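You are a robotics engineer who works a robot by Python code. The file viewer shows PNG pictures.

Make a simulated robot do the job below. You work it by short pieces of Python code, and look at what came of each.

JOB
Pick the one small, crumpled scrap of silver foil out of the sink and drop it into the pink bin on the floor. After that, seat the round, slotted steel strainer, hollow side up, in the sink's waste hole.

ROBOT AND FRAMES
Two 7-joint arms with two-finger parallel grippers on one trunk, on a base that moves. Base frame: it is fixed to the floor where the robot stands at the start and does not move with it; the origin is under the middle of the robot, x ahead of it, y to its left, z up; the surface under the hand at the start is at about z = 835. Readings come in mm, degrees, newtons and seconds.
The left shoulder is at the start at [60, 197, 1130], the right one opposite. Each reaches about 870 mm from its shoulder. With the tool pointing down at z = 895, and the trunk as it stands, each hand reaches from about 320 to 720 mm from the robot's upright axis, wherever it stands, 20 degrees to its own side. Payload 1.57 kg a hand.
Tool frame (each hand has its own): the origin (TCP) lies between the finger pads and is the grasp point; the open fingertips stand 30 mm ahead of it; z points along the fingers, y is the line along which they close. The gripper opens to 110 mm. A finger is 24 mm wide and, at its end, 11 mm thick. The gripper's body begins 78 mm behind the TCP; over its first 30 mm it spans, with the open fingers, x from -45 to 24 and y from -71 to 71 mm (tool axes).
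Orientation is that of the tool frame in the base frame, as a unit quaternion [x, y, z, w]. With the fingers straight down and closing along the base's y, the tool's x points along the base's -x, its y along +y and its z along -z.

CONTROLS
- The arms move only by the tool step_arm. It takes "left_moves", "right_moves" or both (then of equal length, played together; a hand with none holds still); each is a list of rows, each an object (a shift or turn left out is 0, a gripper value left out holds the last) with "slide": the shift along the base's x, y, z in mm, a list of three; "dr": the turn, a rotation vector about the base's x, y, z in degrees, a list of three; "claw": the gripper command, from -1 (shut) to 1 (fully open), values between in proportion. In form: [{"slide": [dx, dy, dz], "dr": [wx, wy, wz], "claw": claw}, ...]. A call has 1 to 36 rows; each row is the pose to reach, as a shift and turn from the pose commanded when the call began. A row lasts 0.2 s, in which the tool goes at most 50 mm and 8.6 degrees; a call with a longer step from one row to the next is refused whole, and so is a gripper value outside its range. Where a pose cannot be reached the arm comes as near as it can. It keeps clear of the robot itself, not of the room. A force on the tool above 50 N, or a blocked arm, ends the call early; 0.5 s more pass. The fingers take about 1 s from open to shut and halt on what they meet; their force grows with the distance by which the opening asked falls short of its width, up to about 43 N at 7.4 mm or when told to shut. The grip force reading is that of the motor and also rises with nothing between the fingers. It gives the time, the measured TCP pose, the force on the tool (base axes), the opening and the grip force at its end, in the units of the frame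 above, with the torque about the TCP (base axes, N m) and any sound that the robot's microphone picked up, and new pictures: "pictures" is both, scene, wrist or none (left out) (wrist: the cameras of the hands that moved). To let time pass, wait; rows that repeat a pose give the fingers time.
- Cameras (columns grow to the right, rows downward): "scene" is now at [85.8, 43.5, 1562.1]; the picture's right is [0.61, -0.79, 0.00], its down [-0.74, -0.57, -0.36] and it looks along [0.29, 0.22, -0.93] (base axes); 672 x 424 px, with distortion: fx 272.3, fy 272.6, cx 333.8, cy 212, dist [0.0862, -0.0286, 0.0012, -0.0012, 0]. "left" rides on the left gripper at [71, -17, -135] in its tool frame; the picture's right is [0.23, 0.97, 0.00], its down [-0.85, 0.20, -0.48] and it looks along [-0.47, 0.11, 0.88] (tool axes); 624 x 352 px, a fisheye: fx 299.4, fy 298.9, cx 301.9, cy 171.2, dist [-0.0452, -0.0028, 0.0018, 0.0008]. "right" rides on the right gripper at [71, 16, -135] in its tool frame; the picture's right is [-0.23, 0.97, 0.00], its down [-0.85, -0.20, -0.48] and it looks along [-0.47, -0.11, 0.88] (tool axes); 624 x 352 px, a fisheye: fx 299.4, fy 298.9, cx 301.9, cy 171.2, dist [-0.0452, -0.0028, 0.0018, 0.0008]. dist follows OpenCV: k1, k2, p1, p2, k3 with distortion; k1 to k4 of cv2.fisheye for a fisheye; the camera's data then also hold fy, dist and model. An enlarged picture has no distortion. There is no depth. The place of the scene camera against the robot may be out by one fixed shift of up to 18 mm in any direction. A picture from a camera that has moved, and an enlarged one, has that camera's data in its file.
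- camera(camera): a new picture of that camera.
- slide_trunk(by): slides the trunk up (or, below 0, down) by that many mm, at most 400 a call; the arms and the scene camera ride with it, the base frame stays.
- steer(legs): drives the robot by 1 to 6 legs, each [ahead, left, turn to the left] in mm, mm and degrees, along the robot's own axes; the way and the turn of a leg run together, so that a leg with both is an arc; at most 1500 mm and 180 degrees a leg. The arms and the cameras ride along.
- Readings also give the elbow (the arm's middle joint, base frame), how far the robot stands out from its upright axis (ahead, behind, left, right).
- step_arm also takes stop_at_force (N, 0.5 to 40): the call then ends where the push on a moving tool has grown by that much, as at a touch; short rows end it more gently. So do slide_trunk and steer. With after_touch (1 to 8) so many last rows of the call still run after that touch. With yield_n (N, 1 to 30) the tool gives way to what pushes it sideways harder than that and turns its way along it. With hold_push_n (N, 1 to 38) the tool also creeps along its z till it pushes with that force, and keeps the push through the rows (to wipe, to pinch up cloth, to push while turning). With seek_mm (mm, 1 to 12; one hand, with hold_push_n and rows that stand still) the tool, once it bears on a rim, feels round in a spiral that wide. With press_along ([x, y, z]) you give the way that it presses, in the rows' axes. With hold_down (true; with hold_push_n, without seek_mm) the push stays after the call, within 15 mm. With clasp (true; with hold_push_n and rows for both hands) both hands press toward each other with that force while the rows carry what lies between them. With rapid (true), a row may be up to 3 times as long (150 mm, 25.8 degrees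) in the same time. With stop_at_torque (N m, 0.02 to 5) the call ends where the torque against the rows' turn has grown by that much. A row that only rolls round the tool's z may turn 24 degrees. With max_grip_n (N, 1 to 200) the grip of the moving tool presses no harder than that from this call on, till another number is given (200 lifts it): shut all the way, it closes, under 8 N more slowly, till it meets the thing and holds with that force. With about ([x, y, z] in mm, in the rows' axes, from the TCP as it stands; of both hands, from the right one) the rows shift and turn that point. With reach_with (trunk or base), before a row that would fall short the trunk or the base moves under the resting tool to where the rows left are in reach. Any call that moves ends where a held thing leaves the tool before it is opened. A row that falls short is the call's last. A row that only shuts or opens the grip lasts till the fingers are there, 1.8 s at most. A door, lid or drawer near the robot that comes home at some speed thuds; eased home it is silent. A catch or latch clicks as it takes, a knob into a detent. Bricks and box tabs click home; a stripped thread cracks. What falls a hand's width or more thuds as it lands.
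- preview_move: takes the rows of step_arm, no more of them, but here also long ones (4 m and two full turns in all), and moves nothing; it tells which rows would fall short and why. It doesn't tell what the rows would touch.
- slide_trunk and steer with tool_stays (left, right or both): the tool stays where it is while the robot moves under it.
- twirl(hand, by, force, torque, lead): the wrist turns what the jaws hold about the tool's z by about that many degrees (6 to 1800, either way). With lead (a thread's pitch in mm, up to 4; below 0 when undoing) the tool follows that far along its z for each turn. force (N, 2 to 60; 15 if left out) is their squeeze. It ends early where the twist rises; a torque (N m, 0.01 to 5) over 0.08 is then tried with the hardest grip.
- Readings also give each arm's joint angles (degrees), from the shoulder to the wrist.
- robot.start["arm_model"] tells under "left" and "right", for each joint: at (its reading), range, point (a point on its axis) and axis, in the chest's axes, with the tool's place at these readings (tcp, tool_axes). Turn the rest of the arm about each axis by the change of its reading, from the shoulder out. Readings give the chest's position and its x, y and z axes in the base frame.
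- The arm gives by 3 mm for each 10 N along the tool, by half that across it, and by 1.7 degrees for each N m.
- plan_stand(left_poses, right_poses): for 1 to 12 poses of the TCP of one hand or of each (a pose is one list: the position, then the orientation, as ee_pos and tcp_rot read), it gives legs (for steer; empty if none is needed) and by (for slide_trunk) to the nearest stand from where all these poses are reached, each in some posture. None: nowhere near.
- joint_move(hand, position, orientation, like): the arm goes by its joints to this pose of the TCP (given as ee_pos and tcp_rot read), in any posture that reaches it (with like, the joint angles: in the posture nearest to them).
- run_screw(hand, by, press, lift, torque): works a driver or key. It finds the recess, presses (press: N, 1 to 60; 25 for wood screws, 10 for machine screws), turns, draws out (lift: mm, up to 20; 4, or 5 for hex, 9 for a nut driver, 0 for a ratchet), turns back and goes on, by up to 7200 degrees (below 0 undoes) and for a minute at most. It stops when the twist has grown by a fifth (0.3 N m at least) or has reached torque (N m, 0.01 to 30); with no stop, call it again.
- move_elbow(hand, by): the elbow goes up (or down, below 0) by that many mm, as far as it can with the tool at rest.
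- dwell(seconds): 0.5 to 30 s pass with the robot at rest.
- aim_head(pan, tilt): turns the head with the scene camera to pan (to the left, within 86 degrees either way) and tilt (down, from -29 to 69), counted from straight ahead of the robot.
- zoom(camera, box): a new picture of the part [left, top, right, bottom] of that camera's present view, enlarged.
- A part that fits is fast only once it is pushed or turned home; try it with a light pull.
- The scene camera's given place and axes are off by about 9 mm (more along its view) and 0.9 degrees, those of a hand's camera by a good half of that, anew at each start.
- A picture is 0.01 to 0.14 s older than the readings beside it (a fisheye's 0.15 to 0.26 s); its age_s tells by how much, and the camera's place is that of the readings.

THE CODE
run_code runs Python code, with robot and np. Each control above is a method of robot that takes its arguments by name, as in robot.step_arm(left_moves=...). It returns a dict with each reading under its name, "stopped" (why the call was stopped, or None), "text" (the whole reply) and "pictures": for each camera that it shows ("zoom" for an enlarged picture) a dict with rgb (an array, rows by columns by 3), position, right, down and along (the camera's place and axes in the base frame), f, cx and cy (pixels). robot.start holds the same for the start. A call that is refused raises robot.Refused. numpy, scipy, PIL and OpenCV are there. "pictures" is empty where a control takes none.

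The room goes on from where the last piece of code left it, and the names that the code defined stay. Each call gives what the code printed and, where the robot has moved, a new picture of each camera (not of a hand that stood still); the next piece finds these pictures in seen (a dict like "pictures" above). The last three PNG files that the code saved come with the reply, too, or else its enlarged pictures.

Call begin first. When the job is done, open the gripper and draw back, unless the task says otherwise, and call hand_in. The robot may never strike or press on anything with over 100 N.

Request:
begin()

```text
The code runs in /workdir/runs/start0.
time_s: 0.0
left_ee_pos: [402.4, 476.4, 1047.5]
left_tcp_rot: [0.0, 1.0, -0.001, -0.001]
left_ft_force: [0.4, -0.3, -0.7]
left_wrist_torque: [0.0, 0.0, -0.02]
left_grip_width: 110.0
left_grip_force: 0.0
left_joint angles: [38.9, 21.9, -0.5, 95.9, 0.2, 62.1, -39.4]
left_elbow: [175.0, 290.5, 1404.5]
right_ee_pos: [379.1, 28.3, 1077.5]
right_tcp_rot: [0.0, 1.0, -0.001, -0.001]
right_ft_force: [-0.6, -0.4, 0.5]
right_wrist_torque: [-0.01, 0.02, -0.01]
right_grip_width: 109.9
right_grip_force: 0.0
right_joint angles: [-20.0, 11.9, 17.3, 105.0, -3.9, 63.7, 38.6]
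right_elbow: [144.4, -153.5, 1428.5]
trunk travel left (down, up): [-625.0, 365.0]
robot x, y, heading: [-1.3, 4.3, 0.1]
stands out: [455.0, 290.0, 548.0, 281.0]
chest position: [2.3, 2.2, 1128.7]
chest axes: [[1.0, 0.0, -0.0017], [0.0, 1.0, -0.0016], [0.0017, 0.0016, 1.0]]
head pan, tilt: [37.6, 68.8]
at 0 s; pictures: scene, right, left
```

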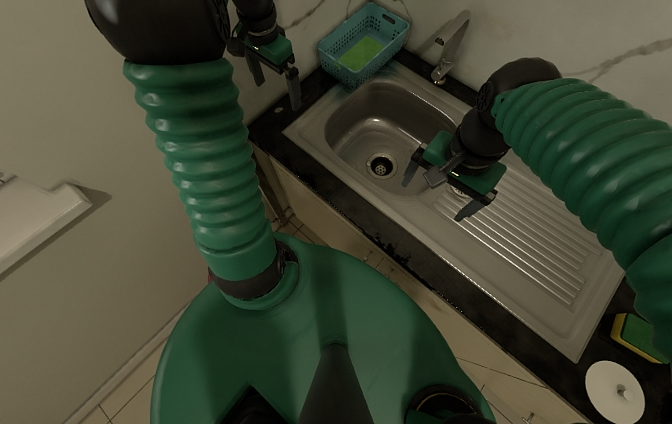

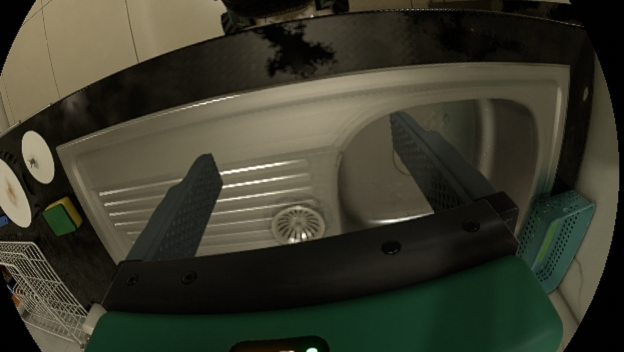

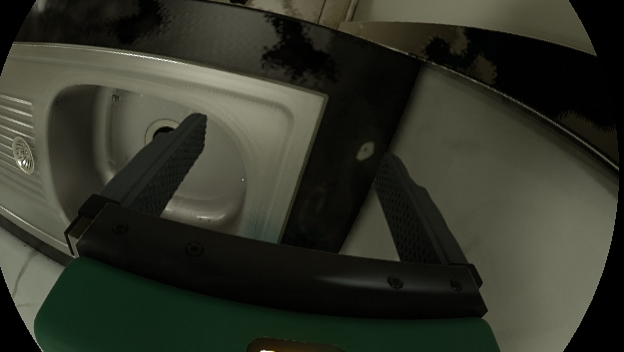

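```python
print(robot.start.keys())
for k,v in robot.start.items():
    if k not in ('pictures','text'): print(k,v)
for c,p in robot.start['pictures'].items():
    print(c,{k:v for k,v in p.items() if k!='rgb'})
r=robot.zoom(camera='scene',box=[300,60,480,220])
r=robot.zoom(camera='left',box=[40,60,280,240])
r=robot.zoom(camera='right',box=[240,170,360,260])
```

```text
dict_keys(['stopped', 'text', 'time_s', 'left_ee_pos', 'left_tcp_rot', 'left_ft_force', 'left_wrist_torque', 'left_grip_width', 'left_grip_force', 'left_joint angles', 'left_elbow', 'right_ee_pos', 'right_tcp_rot', 'right_ft_force', 'right_wrist_torque', 'right_grip_width', 'right_grip_force', 'right_joint angles', 'right_elbow', 'trunk travel left (down, up)', 'robot x, y, heading', 'stands out', 'chest position', 'chest axes', 'head pan, tilt', 'pictures', 'arm_model'])
stopped None
time_s 0.0
left_ee_pos [402.4, 476.4, 1047.5]
left_tcp_rot [0.0, 1.0, -0.001, -0.001]
left_ft_force [0.4, -0.3, -0.7]
left_wrist_torque [0.0, 0.0, -0.02]
left_grip_width 110.0
left_grip_force 0.0
left_joint angles [38.9, 21.9, -0.5, 95.9, 0.2, 62.1, -39.4]
left_elbow [175.0, 290.5, 1404.5]
right_ee_pos [379.1, 28.3, 1077.5]
right_tcp_rot [0.0, 1.0, -0.001, -0.001]
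right_ft_force [-0.6, -0.4, 0.5]
right_wrist_torque [-0.01, 0.02, -0.01]
right_grip_width 109.9
right_grip_force 0.0
right_joint angles [-20.0, 11.9, 17.3, 105.0, -3.9, 63.7, 38.6]
right_elbow [144.4, -153.5, 1428.5]
trunk travel left (down, up) [-625.0, 365.0]
robot x, y, heading [-1.3, 4.3, 0.1]
stands out [455.0, 290.0, 548.0, 281.0]
chest position [2.3, 2.2, 1128.7]
chest axes [[1.0, 0.0, -0.0017], [0.0, 1.0, -0.0016], [0.0017, 0.0016, 1.0]]
head pan, tilt [37.6, 68.8]
arm_model {'left': {'at': [38.86, 21.92, -0.49, 95.92, 0.2, 62.11, -39.4], 'range': [[-129.0, 129.0], [-18.0, 155.0], [-147.0, 147.0], [2.0, 147.0], [-164.0, 164.0], [-115.0, 115.0], [-172.0, 172.0]], 'point': [[58.2, 195.5, -98.6], [58.1, 195.3, 1.4], [85.0, 217.0, 87.9], [173.3, 288.5, 276.6], [253.9, 354.6, 262.0], [397.8, 472.8, 164.2], [398.0, 473.0, 94.2]], 'axis': [[-0.0017, -0.0016, 1.0], [-0.6274, 0.7787, 0.0002], [-0.2892, -0.2327, -0.9286], [-0.6335, 0.7737, 0.0033], [-0.684, -0.5621, 0.4649], [-0.6347, 0.7727, 0.0003], [-0.0023, -0.0023, 1.0]], 'slides': [False, False, False, False, False, False, False], 'tcp': [398.4, 473.4, -78.8], 'tool_axes': [[-1.0, 0.0, -0.0023], [0.0, 1.0, 0.0023], [0.0023, 0.0023, -1.0]]}, 'right': {'at': [-19.98, 11.87, 17.27, 104.96, -3.9, 63.7, 38.62], 'range': [[-129.0, 129.0], [-18.0, 155.0], [-147.0, 147.0], [2.0, 147.0], [-164.0, 164.0], [-115.0, 115.0], [-172.0, 172.0]], 'point': [[58.2, -198.9, -99.3], [58.1, -199.0, 0.7], [75.9, -192.6, 92.0], [145.2, -156.4, 298.0], [228.3, -93.1, 286.2], [375.8, 24.8, 193.5], [376.0, 25.0, 123.5]], 'axis': [[0.0017, 0.0016, -1.0], [-0.3417, 0.9398, 0.0009], [0.1917, 0.0687, 0.9791], [-0.5994, 0.7981, 0.0613], [0.7013, 0.5606, -0.4403], [-0.6243, 0.7812, 0.0002], [0.0024, 0.0022, -1.0]], 'slides': [False, False, False, False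, False, False, False], 'tcp': [376.4, 25.4, -49.4], 'tool_axes': [[-1.0, -0.0002, -0.0024], [-0.0002, 1.0, 0.0022], [0.0024, 0.0022, -1.0]]}}
scene {'position': array([  85.8,   43.5, 1562.1]), 'right': array([ 6.104e-01, -7.921e-01,  2.000e-04]), 'down': array([-0.7389, -0.5695, -0.3602]), 'along': array([ 0.2854,  0.2197, -0.9329]), 'f': 272.3, 'cx': 333.8, 'cy': 212.0, 'fy': 272.6, 'dist': array([ 0.0862, -0.0286,  0.0012, -0.0012,  0.    ]), 'model': 'radial', 'age_s': 0.024}
right {'position': array([ 307.1,   45.9, 1212.2]), 'right': array([ 0.228 ,  0.9737, -0.0018]), 'down': array([ 0.8559, -0.1995,  0.4771]), 'along': array([ 0.4642, -0.1103, -0.8789]), 'f': 299.4, 'cx': 301.9, 'cy': 171.2, 'fy': 298.9, 'dist': array([-0.0452, -0.0028,  0.0018,  0.0008]), 'model': 'fisheye', 'age_s': 0.21}
left {'position': array([ 330.8,  461. , 1182.8]), 'right': array([-2.272e-01,  9.739e-01, -9.000e-04]), 'down': array([0.8553, 0.2   , 0.4782]), 'along': array([ 0.4658,  0.1078, -0.8783]), 'f': 299.4, 'cx': 301.9, 'cy': 171.2, 'fy': 298.9, 'dist': array([-0.0452, -0.0028,  0.0018,  0.0008]), 'model': 'fisheye', 'age_s': 0.185}
at 0 s; pictures: 002_zoom.png, 003_zoom.png, 004_zoom.png
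```

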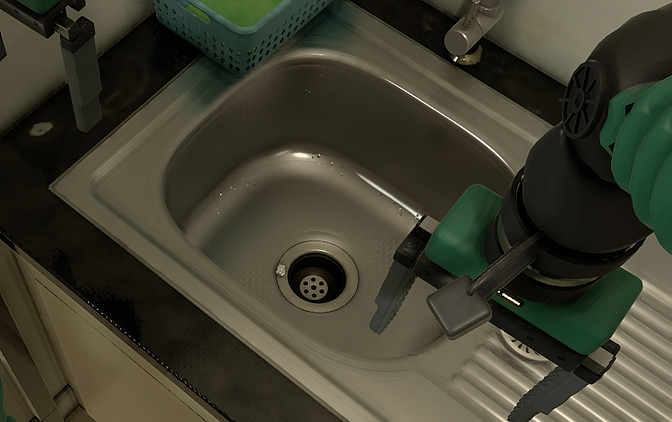

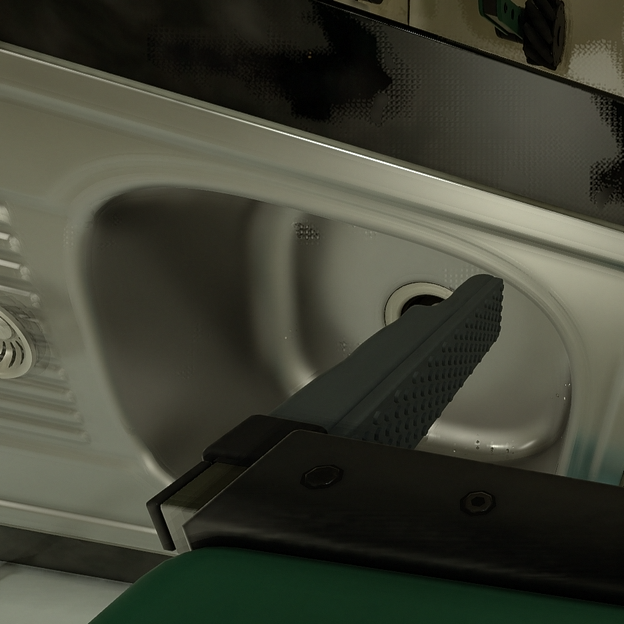

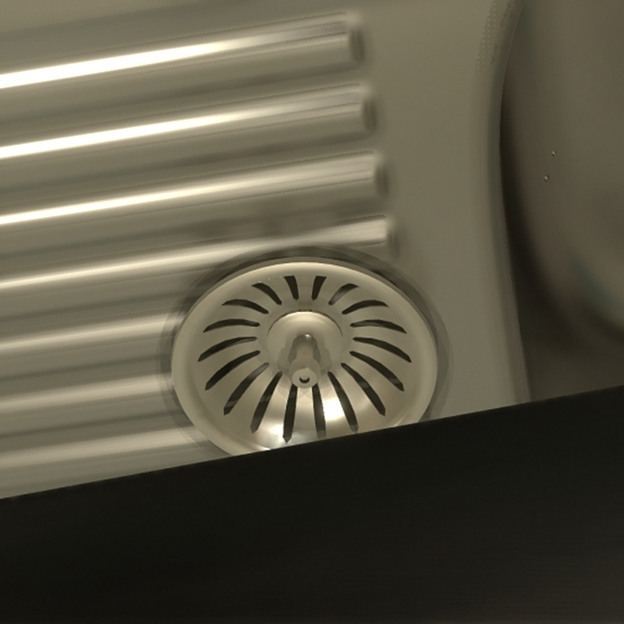

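```python
import cv2, time
from PIL import Image
from scipy.spatial.transform import Rotation as Rot
def ray(p,u,v):
    fx=p['f']; fy=p.get('fy',fx)
    K=np.array([[fx,0,p['cx']],[0,fy,p['cy']],[0,0,1.]])
    pt=np.array([[[u,v]]],float)
    if p.get('model')=='fisheye':
        x,y=cv2.fisheye.undistortPoints(pt,K,np.array(p['dist'],float))[0,0]
    elif p.get('dist') is not None and p.get('model')=='radial':
        x,y=cv2.undistortPoints(pt,K,np.array(p['dist'],float))[0,0]
    else:
        x,y=(u-p['cx'])/fx,(v-p['cy'])/fy
    d=x*np.array(p['right'])+y*np.array(p['down'])+np.array(p['along'])
    return np.array(p['position'],float),d/np.linalg.norm(d)
def onz(p,u,v,z):
    o,d=ray(p,u,v); return o+d*(z-o[2])/d[2]
def tri(rs):
    A=np.zeros((3,3));b=np.zeros(3)
    for o,d in rs:
        M=np.eye(3)-np.outer(d,d);A+=M;b+=M@o
    X=np.linalg.solve(A,b)
    return X,[float(np.linalg.norm(np.cross(X-o,d))) for o,d in rs]
def proj(p,X):
    X=np.atleast_2d(np.array(X,float))-np.array(p['position'])
    c=np.stack([X@np.array(p['right']),X@np.array(p['down']),X@np.array(p['along'])],1)
    fx=p['f']; fy=p.get('fy',fx)
    K=np.array([[fx,0,p['cx']],[0,fy,p['cy']],[0,0,1.]])
    if p.get('model')=='fisheye':
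        return cv2.fisheye.projectPoints(c[None],np.zeros(3),np.zeros(3),K,np.array(p['dist'],float))[0][0]
    if p.get('model')=='radial':
        return cv2.projectPoints(c,np.zeros(3),np.zeros(3),K,np.array(p['dist'],float))[0][:,0]
    return np.stack([c[:,0]/c[:,2]*fx+p['cx'],c[:,1]/c[:,2]*fy+p['cy']],1)
Z={}
def zm(name,cam,box):
    r=robot.zoom(camera=cam,box=[int(b) for b in box]); p=r['pictures']['zoom']; Z[name]=p; return p
S0=robot.start['pictures']
p=zm('s_drain','scene',[355,145,405,190])
print({k:v for k,v in p.items() if k!='rgb'})
p=zm('s_bin','scene',[170,220,300,330])
p=zm('l_str','left',[0,120,60,190])
```

```text
{'position': array([  85.8,   43.5, 1562.1]), 'right': array([ 6.104e-01, -7.921e-01,  2.000e-04]), 'down': array([-0.7389, -0.5695, -0.3602]), 'along': array([ 0.2854,  0.2197, -0.9329]), 'f': 2567.8, 'cx': -97.9, 'cy': 628.4, 'age_s': 0.024}
at 0 s; pictures: 005_zoom.png, 006_zoom.png, 007_zoom.png
```

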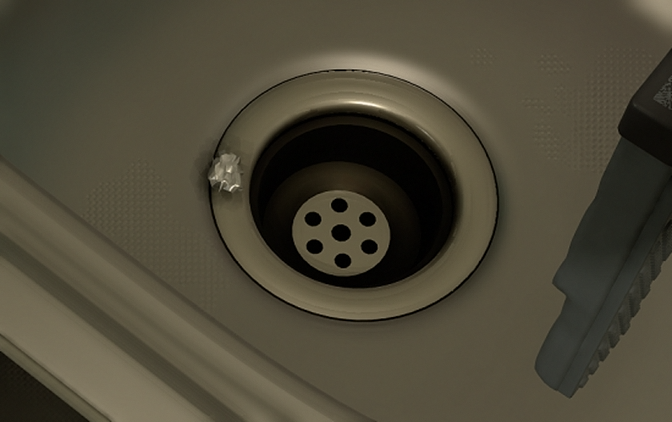

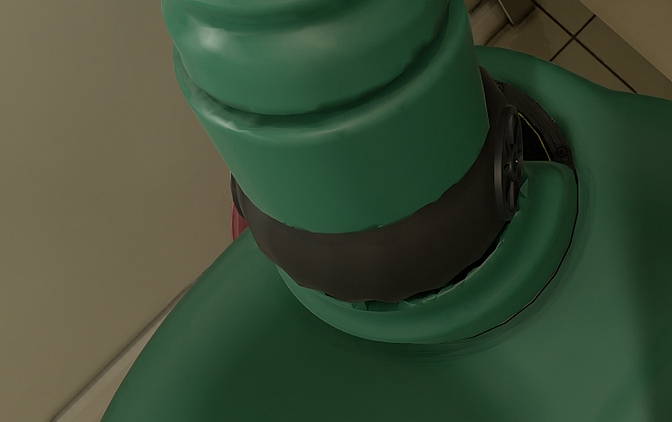

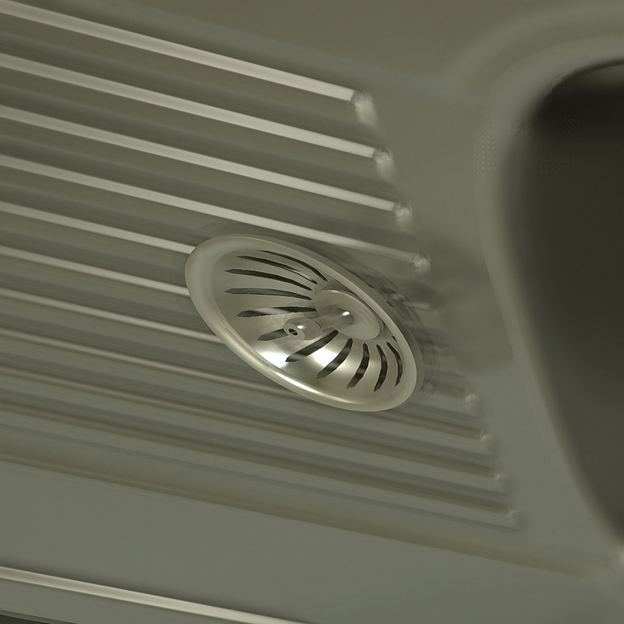

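```python
H={}
for pan,tilt in [(86,55),(-70,45),(0,45)]:
    r=robot.aim_head(pan=pan,tilt=tilt); H[(pan,tilt)]=r['pictures']['scene']
    Image.fromarray(r['pictures']['scene']['rgb']).save(f'h_{pan}_{tilt}.png')
    print(r['text'][-300:])
```

```text
ht_elbow: [144.4, -153.5, 1428.5]
trunk travel left (down, up): [-625.0, 365.0]
robot x, y, heading: [-1.3, 4.3, 0.1]
stands out: [455.0, 290.0, 548.0, 281.0]
chest position: [2.3, 2.3, 1128.7]
chest axes: [[1.0, 0.0, -0.0017], [0.0, 1.0, -0.0017], [0.0017, 0.0017, 1.0]]
head pan, tilt: [86.0, 55.1]
t_elbow: [144.4, -153.5, 1428.5]
trunk travel left (down, up): [-625.0, 365.0]
robot x, y, heading: [-1.3, 4.3, 0.1]
stands out: [455.0, 290.0, 548.0, 282.0]
chest position: [2.3, 2.2, 1128.7]
chest axes: [[1.0, 0.0, -0.0017], [0.0, 1.0, -0.0016], [0.0017, 0.0016, 1.0]]
head pan, tilt: [-70.0, 44.9]
ght_elbow: [144.4, -153.5, 1428.5]
trunk travel left (down, up): [-625.0, 365.0]
robot x, y, heading: [-1.3, 4.3, 0.1]
stands out: [455.0, 290.0, 548.0, 281.0]
chest position: [2.4, 2.2, 1128.7]
chest axes: [[1.0, 0.0, -0.0017], [0.0, 1.0, -0.0016], [0.0017, 0.0016, 1.0]]
head pan, tilt: [0.0, 45.1]
at 6 s; pictures: scene, h_86_55.png, h_-70_45.png, h_0_45.png
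```

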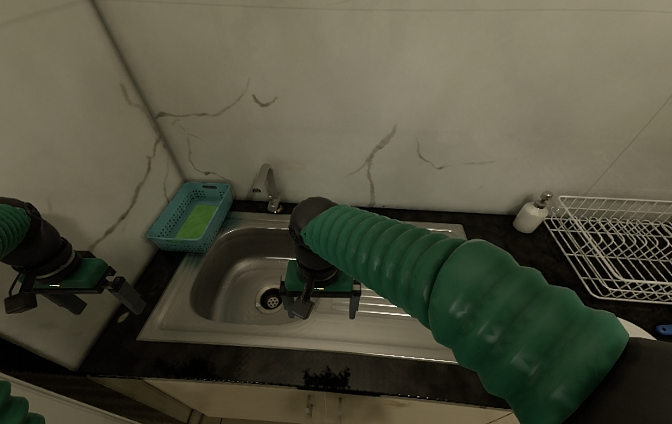

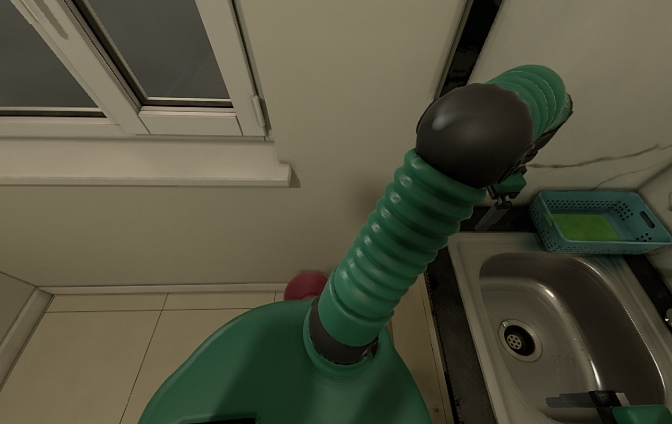

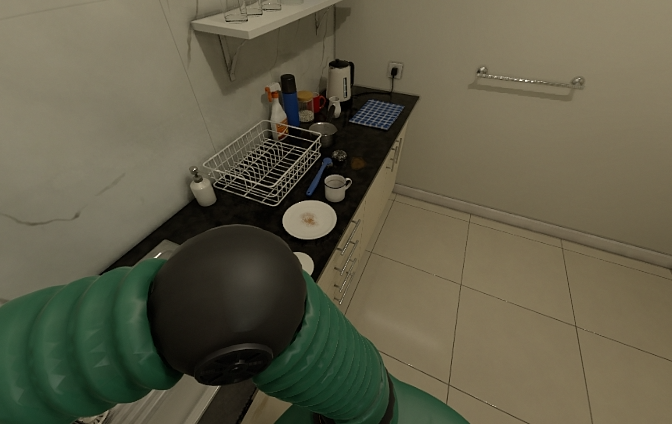

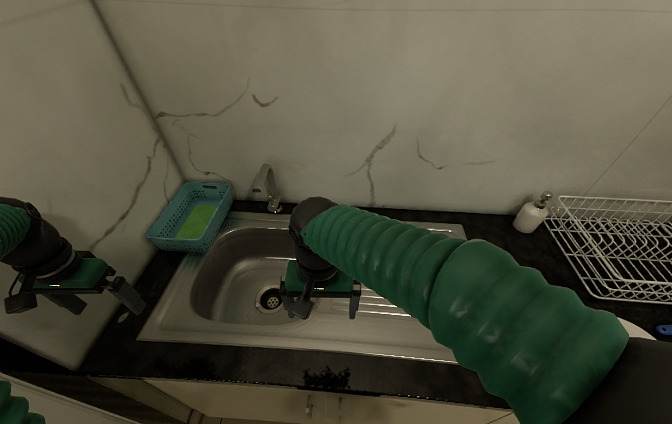

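```python
np.set_printoptions(precision=1,suppress=True)
a=H[(0,45)]; b=H[(86,55)]; c=H[(-70,45)]
print(a['position'],b['position'],c['position'])
for n,uv in dict(cornerFL=(80,372),sinkFL=(137,340),front=(300,388),back=(400,210),bowlL=(190,290),bowlF=(250,324),bowlB=(260,228),tapbase=(274,209),basket=(200,252)).items():
    print(n,onz(a,*uv,835))
for n,uv in dict(wallfloor=(200,293),wf2=(60,295),corner=(52,297),back=(0,388)).items():
    print(n,onz(b,*uv,0))
for z in (150,200,250,300): print('bin',z,onz(b,308,271,z),onz(b,284,296,z))
print('rightwall',onz(c,470,213,0),onz(c,660,265,0))
print('drain',tri([ray(S0['scene'],381.5,165.5),ray(a,270,298.5),ray(b,517,339),ray(S0['left'],165,133)]))
print('strainer stem',tri([ray(Z['l_str'],293,331),ray(S0['right'],298.5,237)]))
print(onz(S0['right'],299,224,850))
p=zm('s_sink','scene',[130,150,400,360])
```

```text
[ 135.8    2.6 1597.7] [  39.    92.  1580.9] [  68.1  -94.5 1598.3]
cornerFL [353.  609.1 835. ]
sinkFL [423.3 513.8 835. ]
front [308.9  80.9 835. ]
back [ 905.1 -260.3  835. ]
bowlL [562.5 433.7 835. ]
bowlF [457.8 232.7 835. ]
bowlB [809.3 275.1 835. ]
tapbase [909.5 239.4 835. ]
basket [702.2 453.7 835. ]
wallfloor [-691.8  679.7    0. ]
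wf2 [-1445.8   738.3     0. ]
corner [-1482.8   730.4     0. ]
back [-1509.3   304.9     0. ]
bin 150 [-63.7 698.5 150. ] [-190.1  571.   150. ]
bin 200 [-60.1 677.3 200. ] [-182.1  554.3  200. ]
bin 250 [-56.5 656.1 250. ] [-174.1  537.5  250. ]
bin 300 [-52.9 634.9 300. ] [-166.1  520.8  300. ]
rightwall [ -432.2 -1978.3     0. ] [-1592.7 -1888.3     0. ]
drain (array([606.9, 229.6, 660.9]), [12.364692595910347, 13.384880773888465, 5.5091548178054515, 19.945809034933763])
strainer stem (array([600.6, -29.7, 857.4]), [5.22540732665467, 5.2254073266547385])
[587.8 -25.1 850. ]
at 6 s; pictures: 012_zoom.png
```

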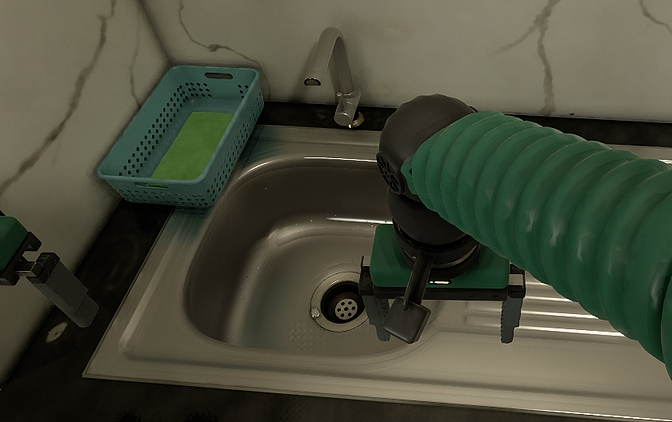

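```python
def st(r=None):
    global R
    if r is not None: R=r
    r=R
    print('t',r.get('time_s'),'stopped',r.get('stopped'))
    for h in ('left','right'):
        if h+'_ee_pos' in r:
            print(h,r[h+'_ee_pos'],r[h+'_tcp_rot'],'F',r[h+'_ft_force'],'w',r[h+'_grip_width'],'gf',r[h+'_grip_force'],'q',r[h+'_joint angles'],'el',r[h+'_elbow'])
    print('base',r.get('robot x, y, heading'),'out',r.get('stands out'),'trunk',r.get('trunk travel left (down, up)'))
    for k in r:
        if 'sound' in k or 'heard' in k: print(k,r[k])
R=r
def pose(h):
    return np.array(R[h+'_ee_pos'],float),Rot.from_quat(R[h+'_tcp_rot'])
def rows_to(h,pos=None,rot=None,step=30,dstep=6,claw=None,n=None,hold=0):
    p0,r0=pose(h)
    d=np.zeros(3) if pos is None else np.array(pos,float)-p0
    w=np.zeros(3) if rot is None else np.degrees((rot*r0.inv()).as_rotvec())
    if n is None: n=max(1,int(np.ceil(max(np.linalg.norm(d)/step,np.linalg.norm(w)/dstep))))
    rows=[]
    for i in range(1,n+1):
        row={'slide':(d*i/n).tolist(),'dr':(w*i/n).tolist()}
        if claw is not None: row['claw']=claw
        rows.append(row)
    rows+= [dict(rows[-1]) for _ in range(hold)]
    return rows
def go(h,pos=None,rot=None,step=30,dstep=6,claw=None,n=None,hold=0,quiet=False,**kw):
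    global R
    rows=rows_to(h,pos,rot,step,dstep,claw,n,hold)
    r=robot.step_arm(**{h+'_moves':rows},**kw); R=r
    if not quiet: st(r)
    return r
def prev(h,pos=None,rot=None,**k):
    r=robot.preview_move(**{h+'_moves':rows_to(h,pos,rot,**k)}); print(r['text']); return r
DOWN=Rot.from_quat([0,1,0,0])
def down(yaw=0,tilt=0):
    # yaw about base z; tilt>0: fingers point forward (away from the camera side)
    return Rot.from_euler('z',yaw,degrees=True)*Rot.from_euler('y',-tilt,degrees=True)*DOWN
z2=Z['s_sink']
p1=dict(S0['scene']); 
print('spout',tri([ray(z2,312,82),ray(S0['scene'],435,77)]))
prev('right',[420,-230,1060])
prev('left',[520,270,980])
```

```text
spout (array([ 394.2,  109.2, 1333.5]), [31.93187744432322, 31.931877444323323])
every row is in reach
every row is in reach
at 6 s; pictures: scene
```

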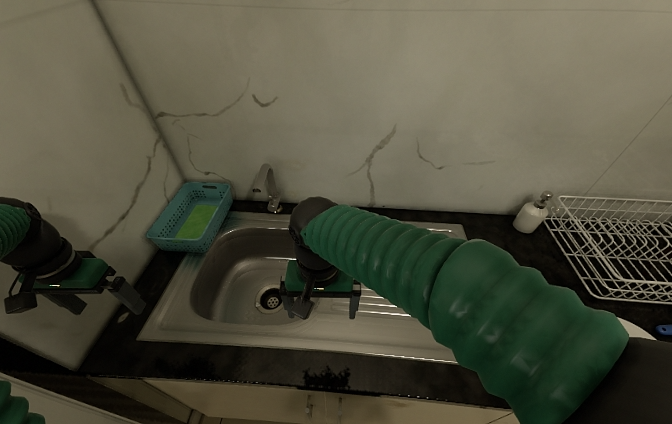

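```python
go('right',[420,-200,1060],quiet=True)
go('left',[500,270,1000],pictures='both')
robot.aim_head(pan=15,tilt=58)
```

```text
t 11.7 stopped None
left [498.9, 269.5, 1001.4] [0.0, 1.0, -0.001, -0.001] F [-0.2, 0.0, 0.0] w 110.0 gf 0.1 q [13.7, 26.3, 5.5, 98.4, -2.9, 55.4, -7.2] el [224.2, 235.9, 1394.2]
right [420.6, -202.5, 1059.4] [0.0, 1.0, -0.001, -0.001] F [-0.2, 1.0, 0.5] w 109.9 gf 0.0 q [2.9, 7.3, 2.4, 113.6, -0.4, 59.0, -0.3] el [133.6, -198.5, 1435.0]
base [-1.3, 4.3, 0.1] out [546.0, 289.0, 341.0, 273.0] trunk [-625.0, 365.0]
at 13 s; pictures: scene, right, left
```

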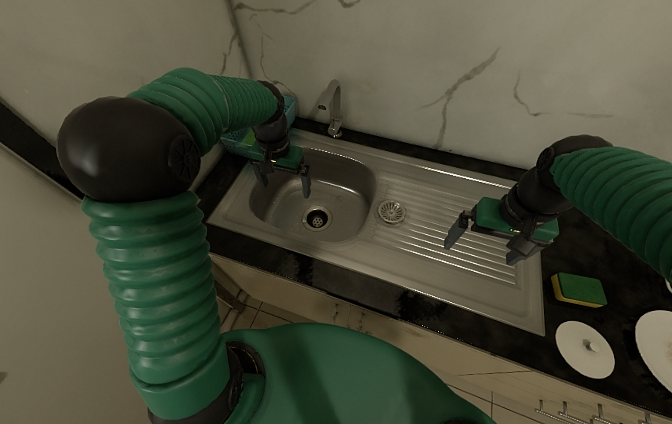

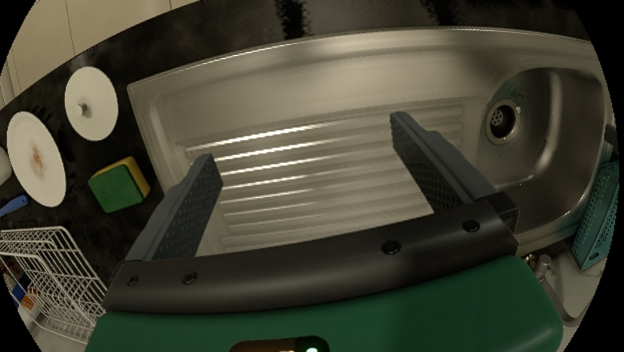

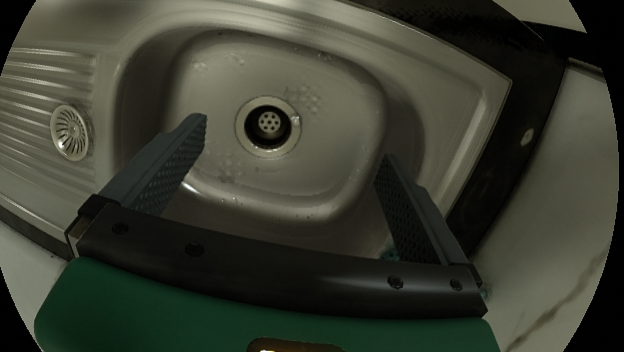

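```python
A=dict(seen)
p=zm('l1','left',[225,85,315,175])
p=zm('r1','right',[470,85,540,155])
p=zm('s1','scene',[290,195,345,240])
```

```text
at 13 s; pictures: 020_zoom.png, 021_zoom.png, 022_zoom.png
```

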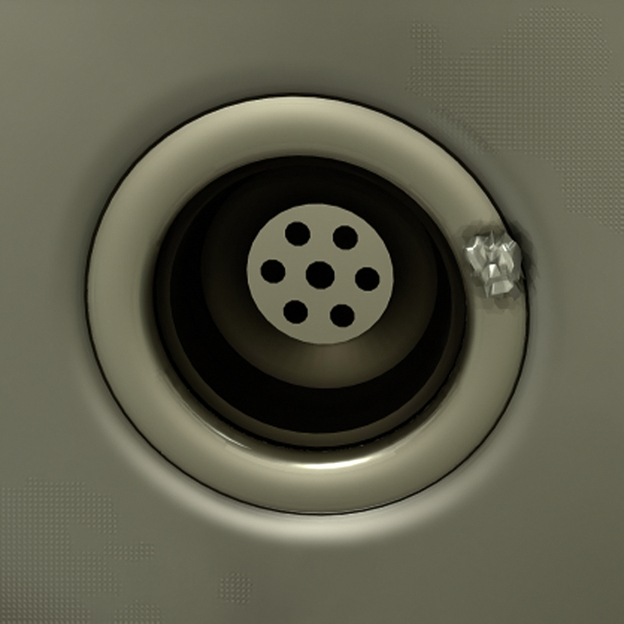

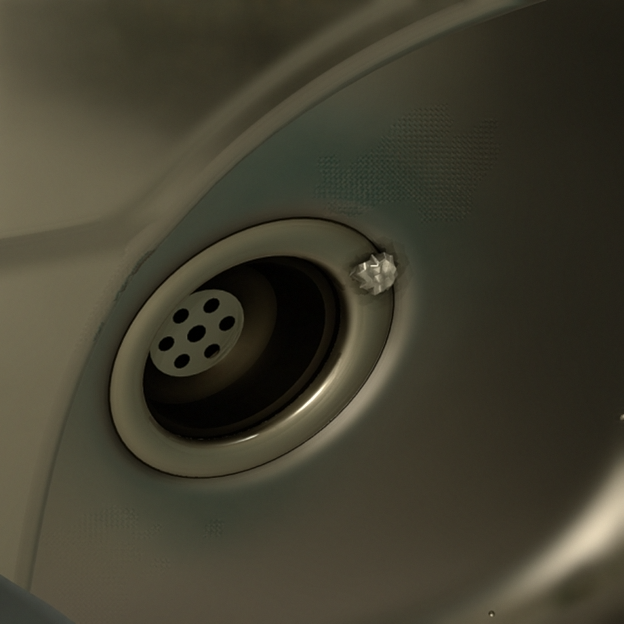

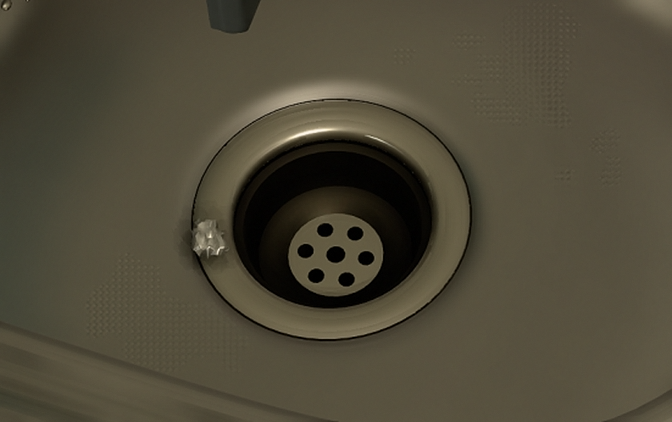

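```python
print('foil',tri([ray(Z['l1'],493,263),ray(Z['r1'],375,273),ray(Z['s1'],210,238)]), tri([ray(Z['l1'],493,263),ray(Z['r1'],375,273)]))
print('grate',tri([ray(Z['l1'],320,275),ray(Z['r1'],196,333),ray(Z['s1'],336,254)]),tri([ray(Z['l1'],320,275),ray(Z['r1'],196,333)]))
def circ(P):
    P=np.array(P)[:,:2]; A_=np.c_[2*P,np.ones(len(P))]; s=np.linalg.lstsq(A_,(P**2).sum(1),rcond=None)[0]
    r=np.sqrt(s[2]+s[0]**2+s[1]**2); return s[:2],round(r,1),round(float(np.std(np.linalg.norm(P-s[:2],axis=1))),2)
fl=[(86,290),(292,95),(528,310),(320,514),(150,150),(455,465),(150,447),(450,155)]
fr=[(109,402),(305,217),(395,295),(205,477),(200,256),(320,428)]
for z in (670,680,690,700,710):
    print(z,circ([onz(Z['l1'],*q,z) for q in fl]),circ([onz(Z['r1'],*q,z) for q in fr]))
```

```text
foil (array([594.8, 276.4, 651.8]), [4.642564234744548, 5.144167280108601, 8.74778889643618]) (array([593.2, 280.3, 644.6]), [0.7403861380199392, 0.7403861380201767])
grate (array([621.5, 232.1, 614.8]), [4.650978792791908, 4.491932772048192, 8.401464081876055]) (array([620. , 235.5, 608.6]), [0.48456355144704844, 0.48456355144686547])
670 (array([609.7, 236.1]), np.float64(55.4), 0.28) (array([605.5, 214.5]), np.float64(55.3), 0.64)
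680 (array([605.9, 236.5]), np.float64(54.2), 0.28) (array([600.6, 206.9]), np.float64(54.2), 0.63)
690 (array([602. , 236.9]), np.float64(53.0), 0.27) (array([595.7, 199.2]), np.float64(53.2), 0.62)
700 (array([598.1, 237.3]), np.float64(51.9), 0.27) (array([590.7, 191.6]), np.float64(52.1), 0.61)
710 (array([594.3, 237.6]), np.float64(50.7), 0.26) (array([585.8, 184. ]), np.float64(51.1), 0.59)
at 13 s; pictures: none, as the robot has not moved
```

```python
def ortho(p,z,x0,x1,y0,y1,s=1.5,grid=50,name=None,gain=1.0):
    W=int((y1-y0)*s);Hh=int((x1-x0)*s)
    yy,xx=np.meshgrid(y1-np.arange(W)/s,x1-np.arange(Hh)/s)
    P=np.stack([xx.ravel(),yy.ravel(),np.full(xx.size,float(z))],1)
    uv=proj(p,P).reshape(Hh,W,2).astype(np.float32)
    im=cv2.remap(p['rgb'],uv[...,0],uv[...,1],cv2.INTER_CUBIC)
    im=np.clip(im.astype(float)*gain,0,255).astype(np.uint8).copy()
    if grid:
        for x in range(int(np.ceil(x0/grid)*grid),int(x1),grid):
            v=int((x1-x)*s); cv2.line(im,(0,v),(W,v),(255,255,0),1); cv2.putText(im,str(x),(2,v-2),0,0.4,(255,80,80),1)
        for y in range(int(np.ceil(y0/grid)*grid),int(y1),grid):
            u=int((y1-y)*s); cv2.line(im,(u,0),(u,Hh),(255,255,0),1); cv2.putText(im,str(y),(u+2,10),0,0.4,(255,80,80),1)
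    if name: Image.fromarray(im).save(name)
    return im
ortho(A['left'],835,300,900,-100,620,name='o1.png',gain=1.5,s=1.3)
ortho(A['left'],645,400,900,0,500,name='o2.png',gain=1.5)
ortho(A['scene'],835,300,950,-100,620,name='o3.png',gain=1.5,s=1.3);
```

```text
at 13 s; pictures: o1.png, o2.png, o3.png
```

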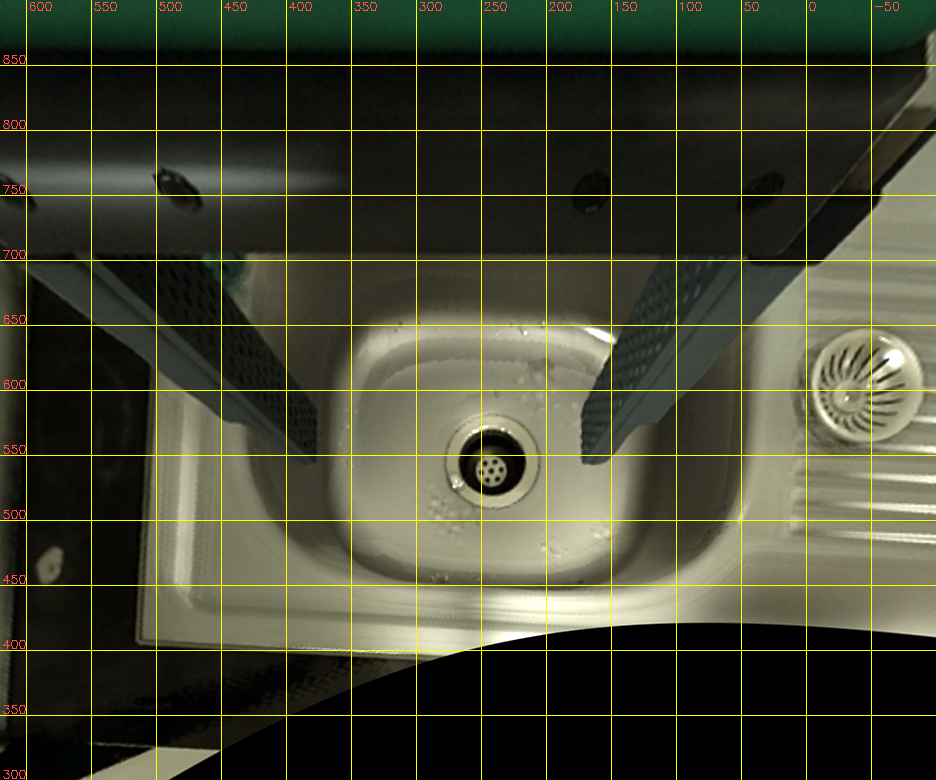

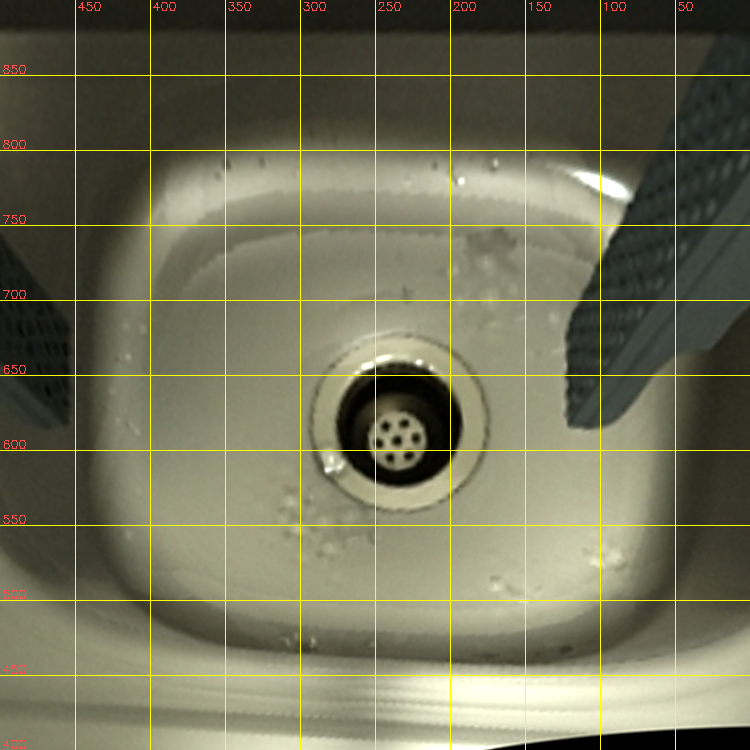

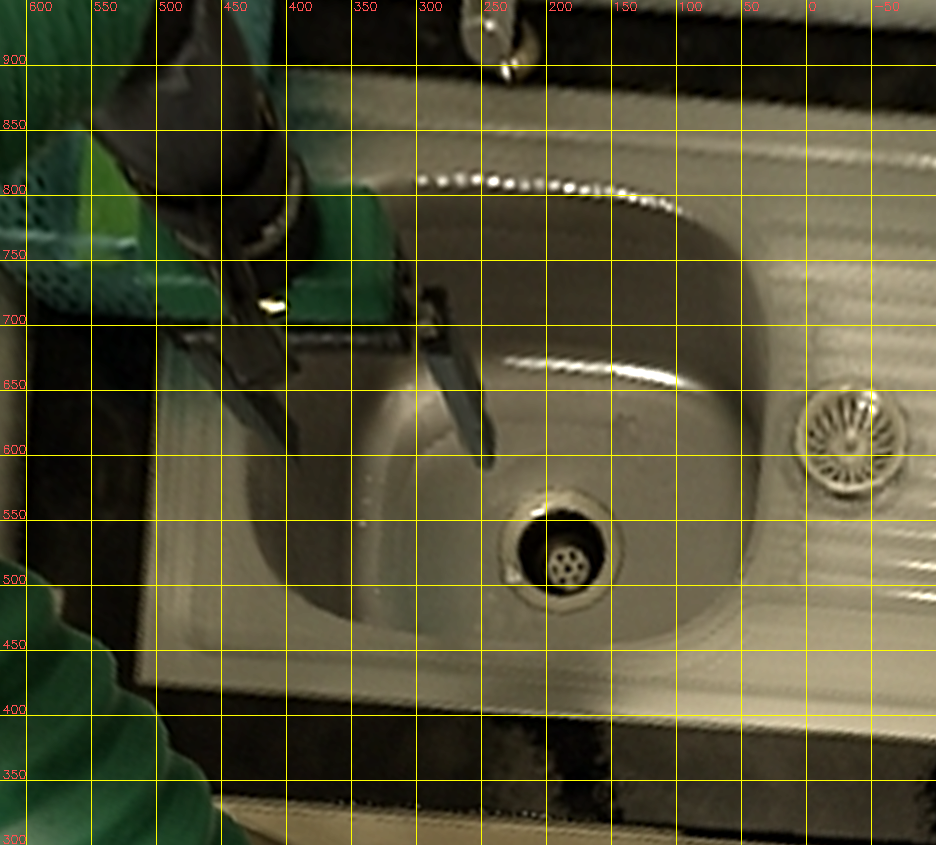

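```python
prev('left',[593,280,678],down(-60))
go('left',[593,280,900],down(-60),claw=-0.2,hold=1)
go('left',[593,280,790],down(-60),step=25,hold=1,pictures='wrist')
B1=R['pictures']['left']
uv=proj(B1,[593,280,647])[0]; print(uv)
p=zm('l2','left',[uv[0]-70,uv[1]-60,uv[0]+70,uv[1]+80])
```

```text
every row is in reach
t 15.6 stopped None
left [592.1, 280.6, 898.8] [0.5, 0.866, 0.0, -0.001] F [0.6, 0.2, 0.0] w 44.0 gf 0.0 q [18.7, 52.3, 16.4, 74.6, -15.9, 55.1, -59.3] el [316.3, 272.6, 1291.9]
right [420.3, -202.3, 1059.6] [0.0, 1.0, -0.001, -0.001] F [0.2, -0.1, -0.1] w 109.9 gf 0.0 q [2.9, 7.2, 2.4, 113.7, -0.4, 59.0, -0.3] el [135.2, -199.5, 1432.5]
base [-1.2, 4.3, 0.1] out [652.0, 289.0, 357.0, 272.0] trunk [-625.0, 365.0]
t 17.2 stopped None
left [594.8, 278.8, 791.5] [0.499, 0.866, 0.001, 0.001] F [-0.2, 1.2, -0.9] w 44.0 gf 0.0 q [16.8, 65.3, 13.8, 71.1, -17.9, 45.4, -58.1] el [349.4, 274.9, 1230.8]
right [420.5, -202.2, 1059.5] [0.0, 1.0, -0.001, -0.001] F [-0.3, 0.0, 0.0] w 109.9 gf 0.0 q [2.9, 7.2, 2.4, 113.7, -0.4, 59.0, -0.3] el [131.8, -200.6, 1434.9]
base [-1.2, 4.3, 0.1] out [654.0, 289.0, 355.0, 272.0] trunk [-625.0, 365.0]
[301.7  96.8]
at 17 s; pictures: scene, left, 026_zoom.png
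```

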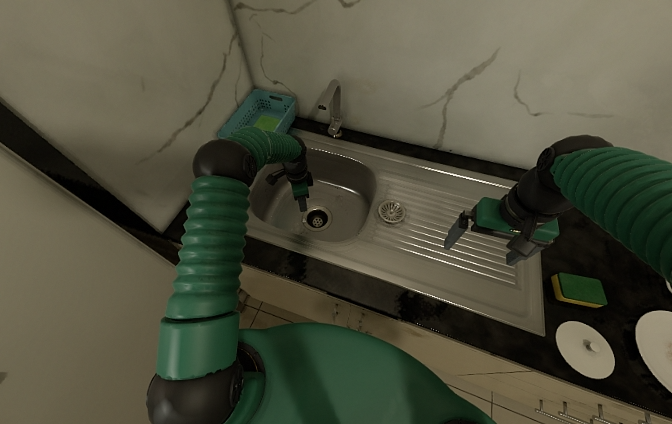

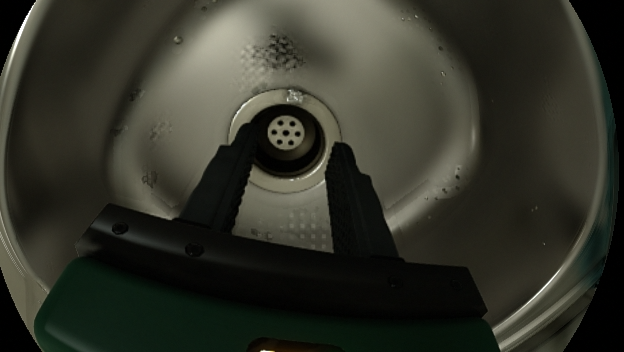

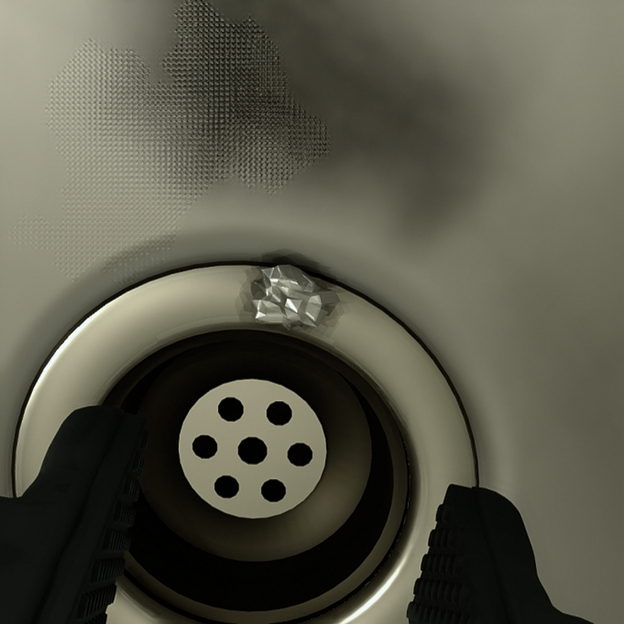

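```python
def T(h,v):
    p,r=pose(h); return p+r.apply(v)
def toT(h,X):
    p,r=pose(h); return r.inv().apply(np.array(X)-p)
print('foil',tri([ray(Z['l1'],493,263),ray(Z['r1'],375,273),ray(Z['l2'],293,297)]),tri([ray(Z['l1'],493,263),ray(Z['l2'],293,297)]))
print('grate',tri([ray(Z['l1'],320,275),ray(Z['r1'],196,333),ray(Z['l2'],252,450)]),tri([ray(Z['l1'],320,275),ray(Z['l2'],252,450)]))
for x in (12,8,0,-12):
  print(x,proj(Z['l2'],T('left',[x,22,30])),proj(Z['l2'],T('left',[x,-22,30])))
fl2=[(13,470),(40,375),(120,295),(230,262),(400,325),(460,410),(478,480)]
for z in (635,640,645,650):
    print(z,circ([onz(Z['l1'],*q,z) for q in fl]),circ([onz(Z['l2'],*q,z) for q in fl2]),onz(Z['l2'],293,297,z+5))
print(toT('left',Z['l2']['position']))
```

```text
foil (array([590.7, 278.1, 648.7]), [2.6366633008390457, 1.0009201564382824, 2.1748572157320907]) (array([587. , 279.6, 663.8]), [0.6722833459629366, 0.6722833459629091])
grate (array([616.8, 233. , 614.1]), [3.1291053338944383, 1.2457903746277472, 2.5658156214164722]) (array([611.6, 236.5, 631.4]), [0.7099657404212509, 0.7099657404209421])
12 [[483.1 464.8]] [[188.1 399.2]]
8 [[475.2 489.3]] [[183.2 425.1]]
0 [[460.  536.8]] [[173.6 475.2]]
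-12 [[438.2 604.6]] [[160.1 546.6]]
635 (array([623.2, 234.8]), np.float64(59.6), 0.31) (array([617.7, 226.9]), np.float64(60.7), 0.35) [590.2 275.3 640. ]
640 (array([621.3, 235. ]), np.float64(59.0), 0.3) (array([616.5, 228.7]), np.float64(59.7), 0.35) [589.4 276.3 645. ]
645 (array([619.4, 235.2]), np.float64(58.4), 0.3) (array([615.2, 230.5]), np.float64(58.6), 0.34) [588.6 277.3 650. ]
650 (array([617.4, 235.4]), np.float64(57.8), 0.3) (array([614. , 232.3]), np.float64(57.6), 0.34) [587.8 278.2 655. ]
[  70.8  -16.6 -134.8]
at 17 s; pictures: none, as the robot has not moved
```

```python
CAL=[]
def grab(h,X,half=45):
    pic=robot.camera(camera=h)['pictures'][h]
    uv=proj(pic,X)[0]
    box=[max(0,uv[0]-half),max(0,uv[1]-half),min(623,uv[0]+half),min(351,uv[1]+half)]
    z=robot.zoom(camera=h,box=[int(b) for b in box])['pictures']['zoom']
    return z,pic
G=np.array([617,233,614.])
views=[([600,250,800],down(-60)),([600,235,800],down(0)),([610,220,810],down(60)),([620,240,810],down(-110)),([560,240,900],down(0,12)),([600,300,860],down(0)),([600,170,860],down(0))]
for P,Q in views:
    go('left',P,Q,claw=1,hold=2,quiet=True)
    if R['stopped']: st(); break
    robot.dwell(seconds=0.5); 
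    R=robot.dwell(seconds=0.5)
    z,pic=grab('left',G)
    CAL.append((z,pose('left')))
st()
ims=[cv2.resize(c[0]['rgb'],(312,312)) for c in CAL]
while len(ims)<8: ims.append(np.zeros_like(ims[0]))
Image.fromarray(np.vstack([np.hstack(ims[:4]),np.hstack(ims[4:])])).save('cal.png')
```

```text
t 44.2 stopped None
left [601.0, 169.1, 858.3] [0.001, 1.0, 0.001, -0.001] F [-0.1, -0.1, -0.3] w 110.1 gf 0.0 q [-4.2, 56.0, -2.0, 73.5, 1.9, 50.5, 1.8] el [334.0, 180.2, 1274.7]
right [420.7, -202.8, 1059.3] [0.0, 1.0, -0.001, -0.001] F [0.6, 0.9, 0.2] w 109.9 gf 0.1 q [2.9, 7.2, 2.4, 113.7, -0.4, 59.0, -0.3] el [134.8, -202.4, 1432.0]
base [-1.3, 4.3, 0.1] out [646.0, 289.0, 269.0, 273.0] trunk [-625.0, 365.0]
at 44 s; pictures: scene, left, cal.png
```

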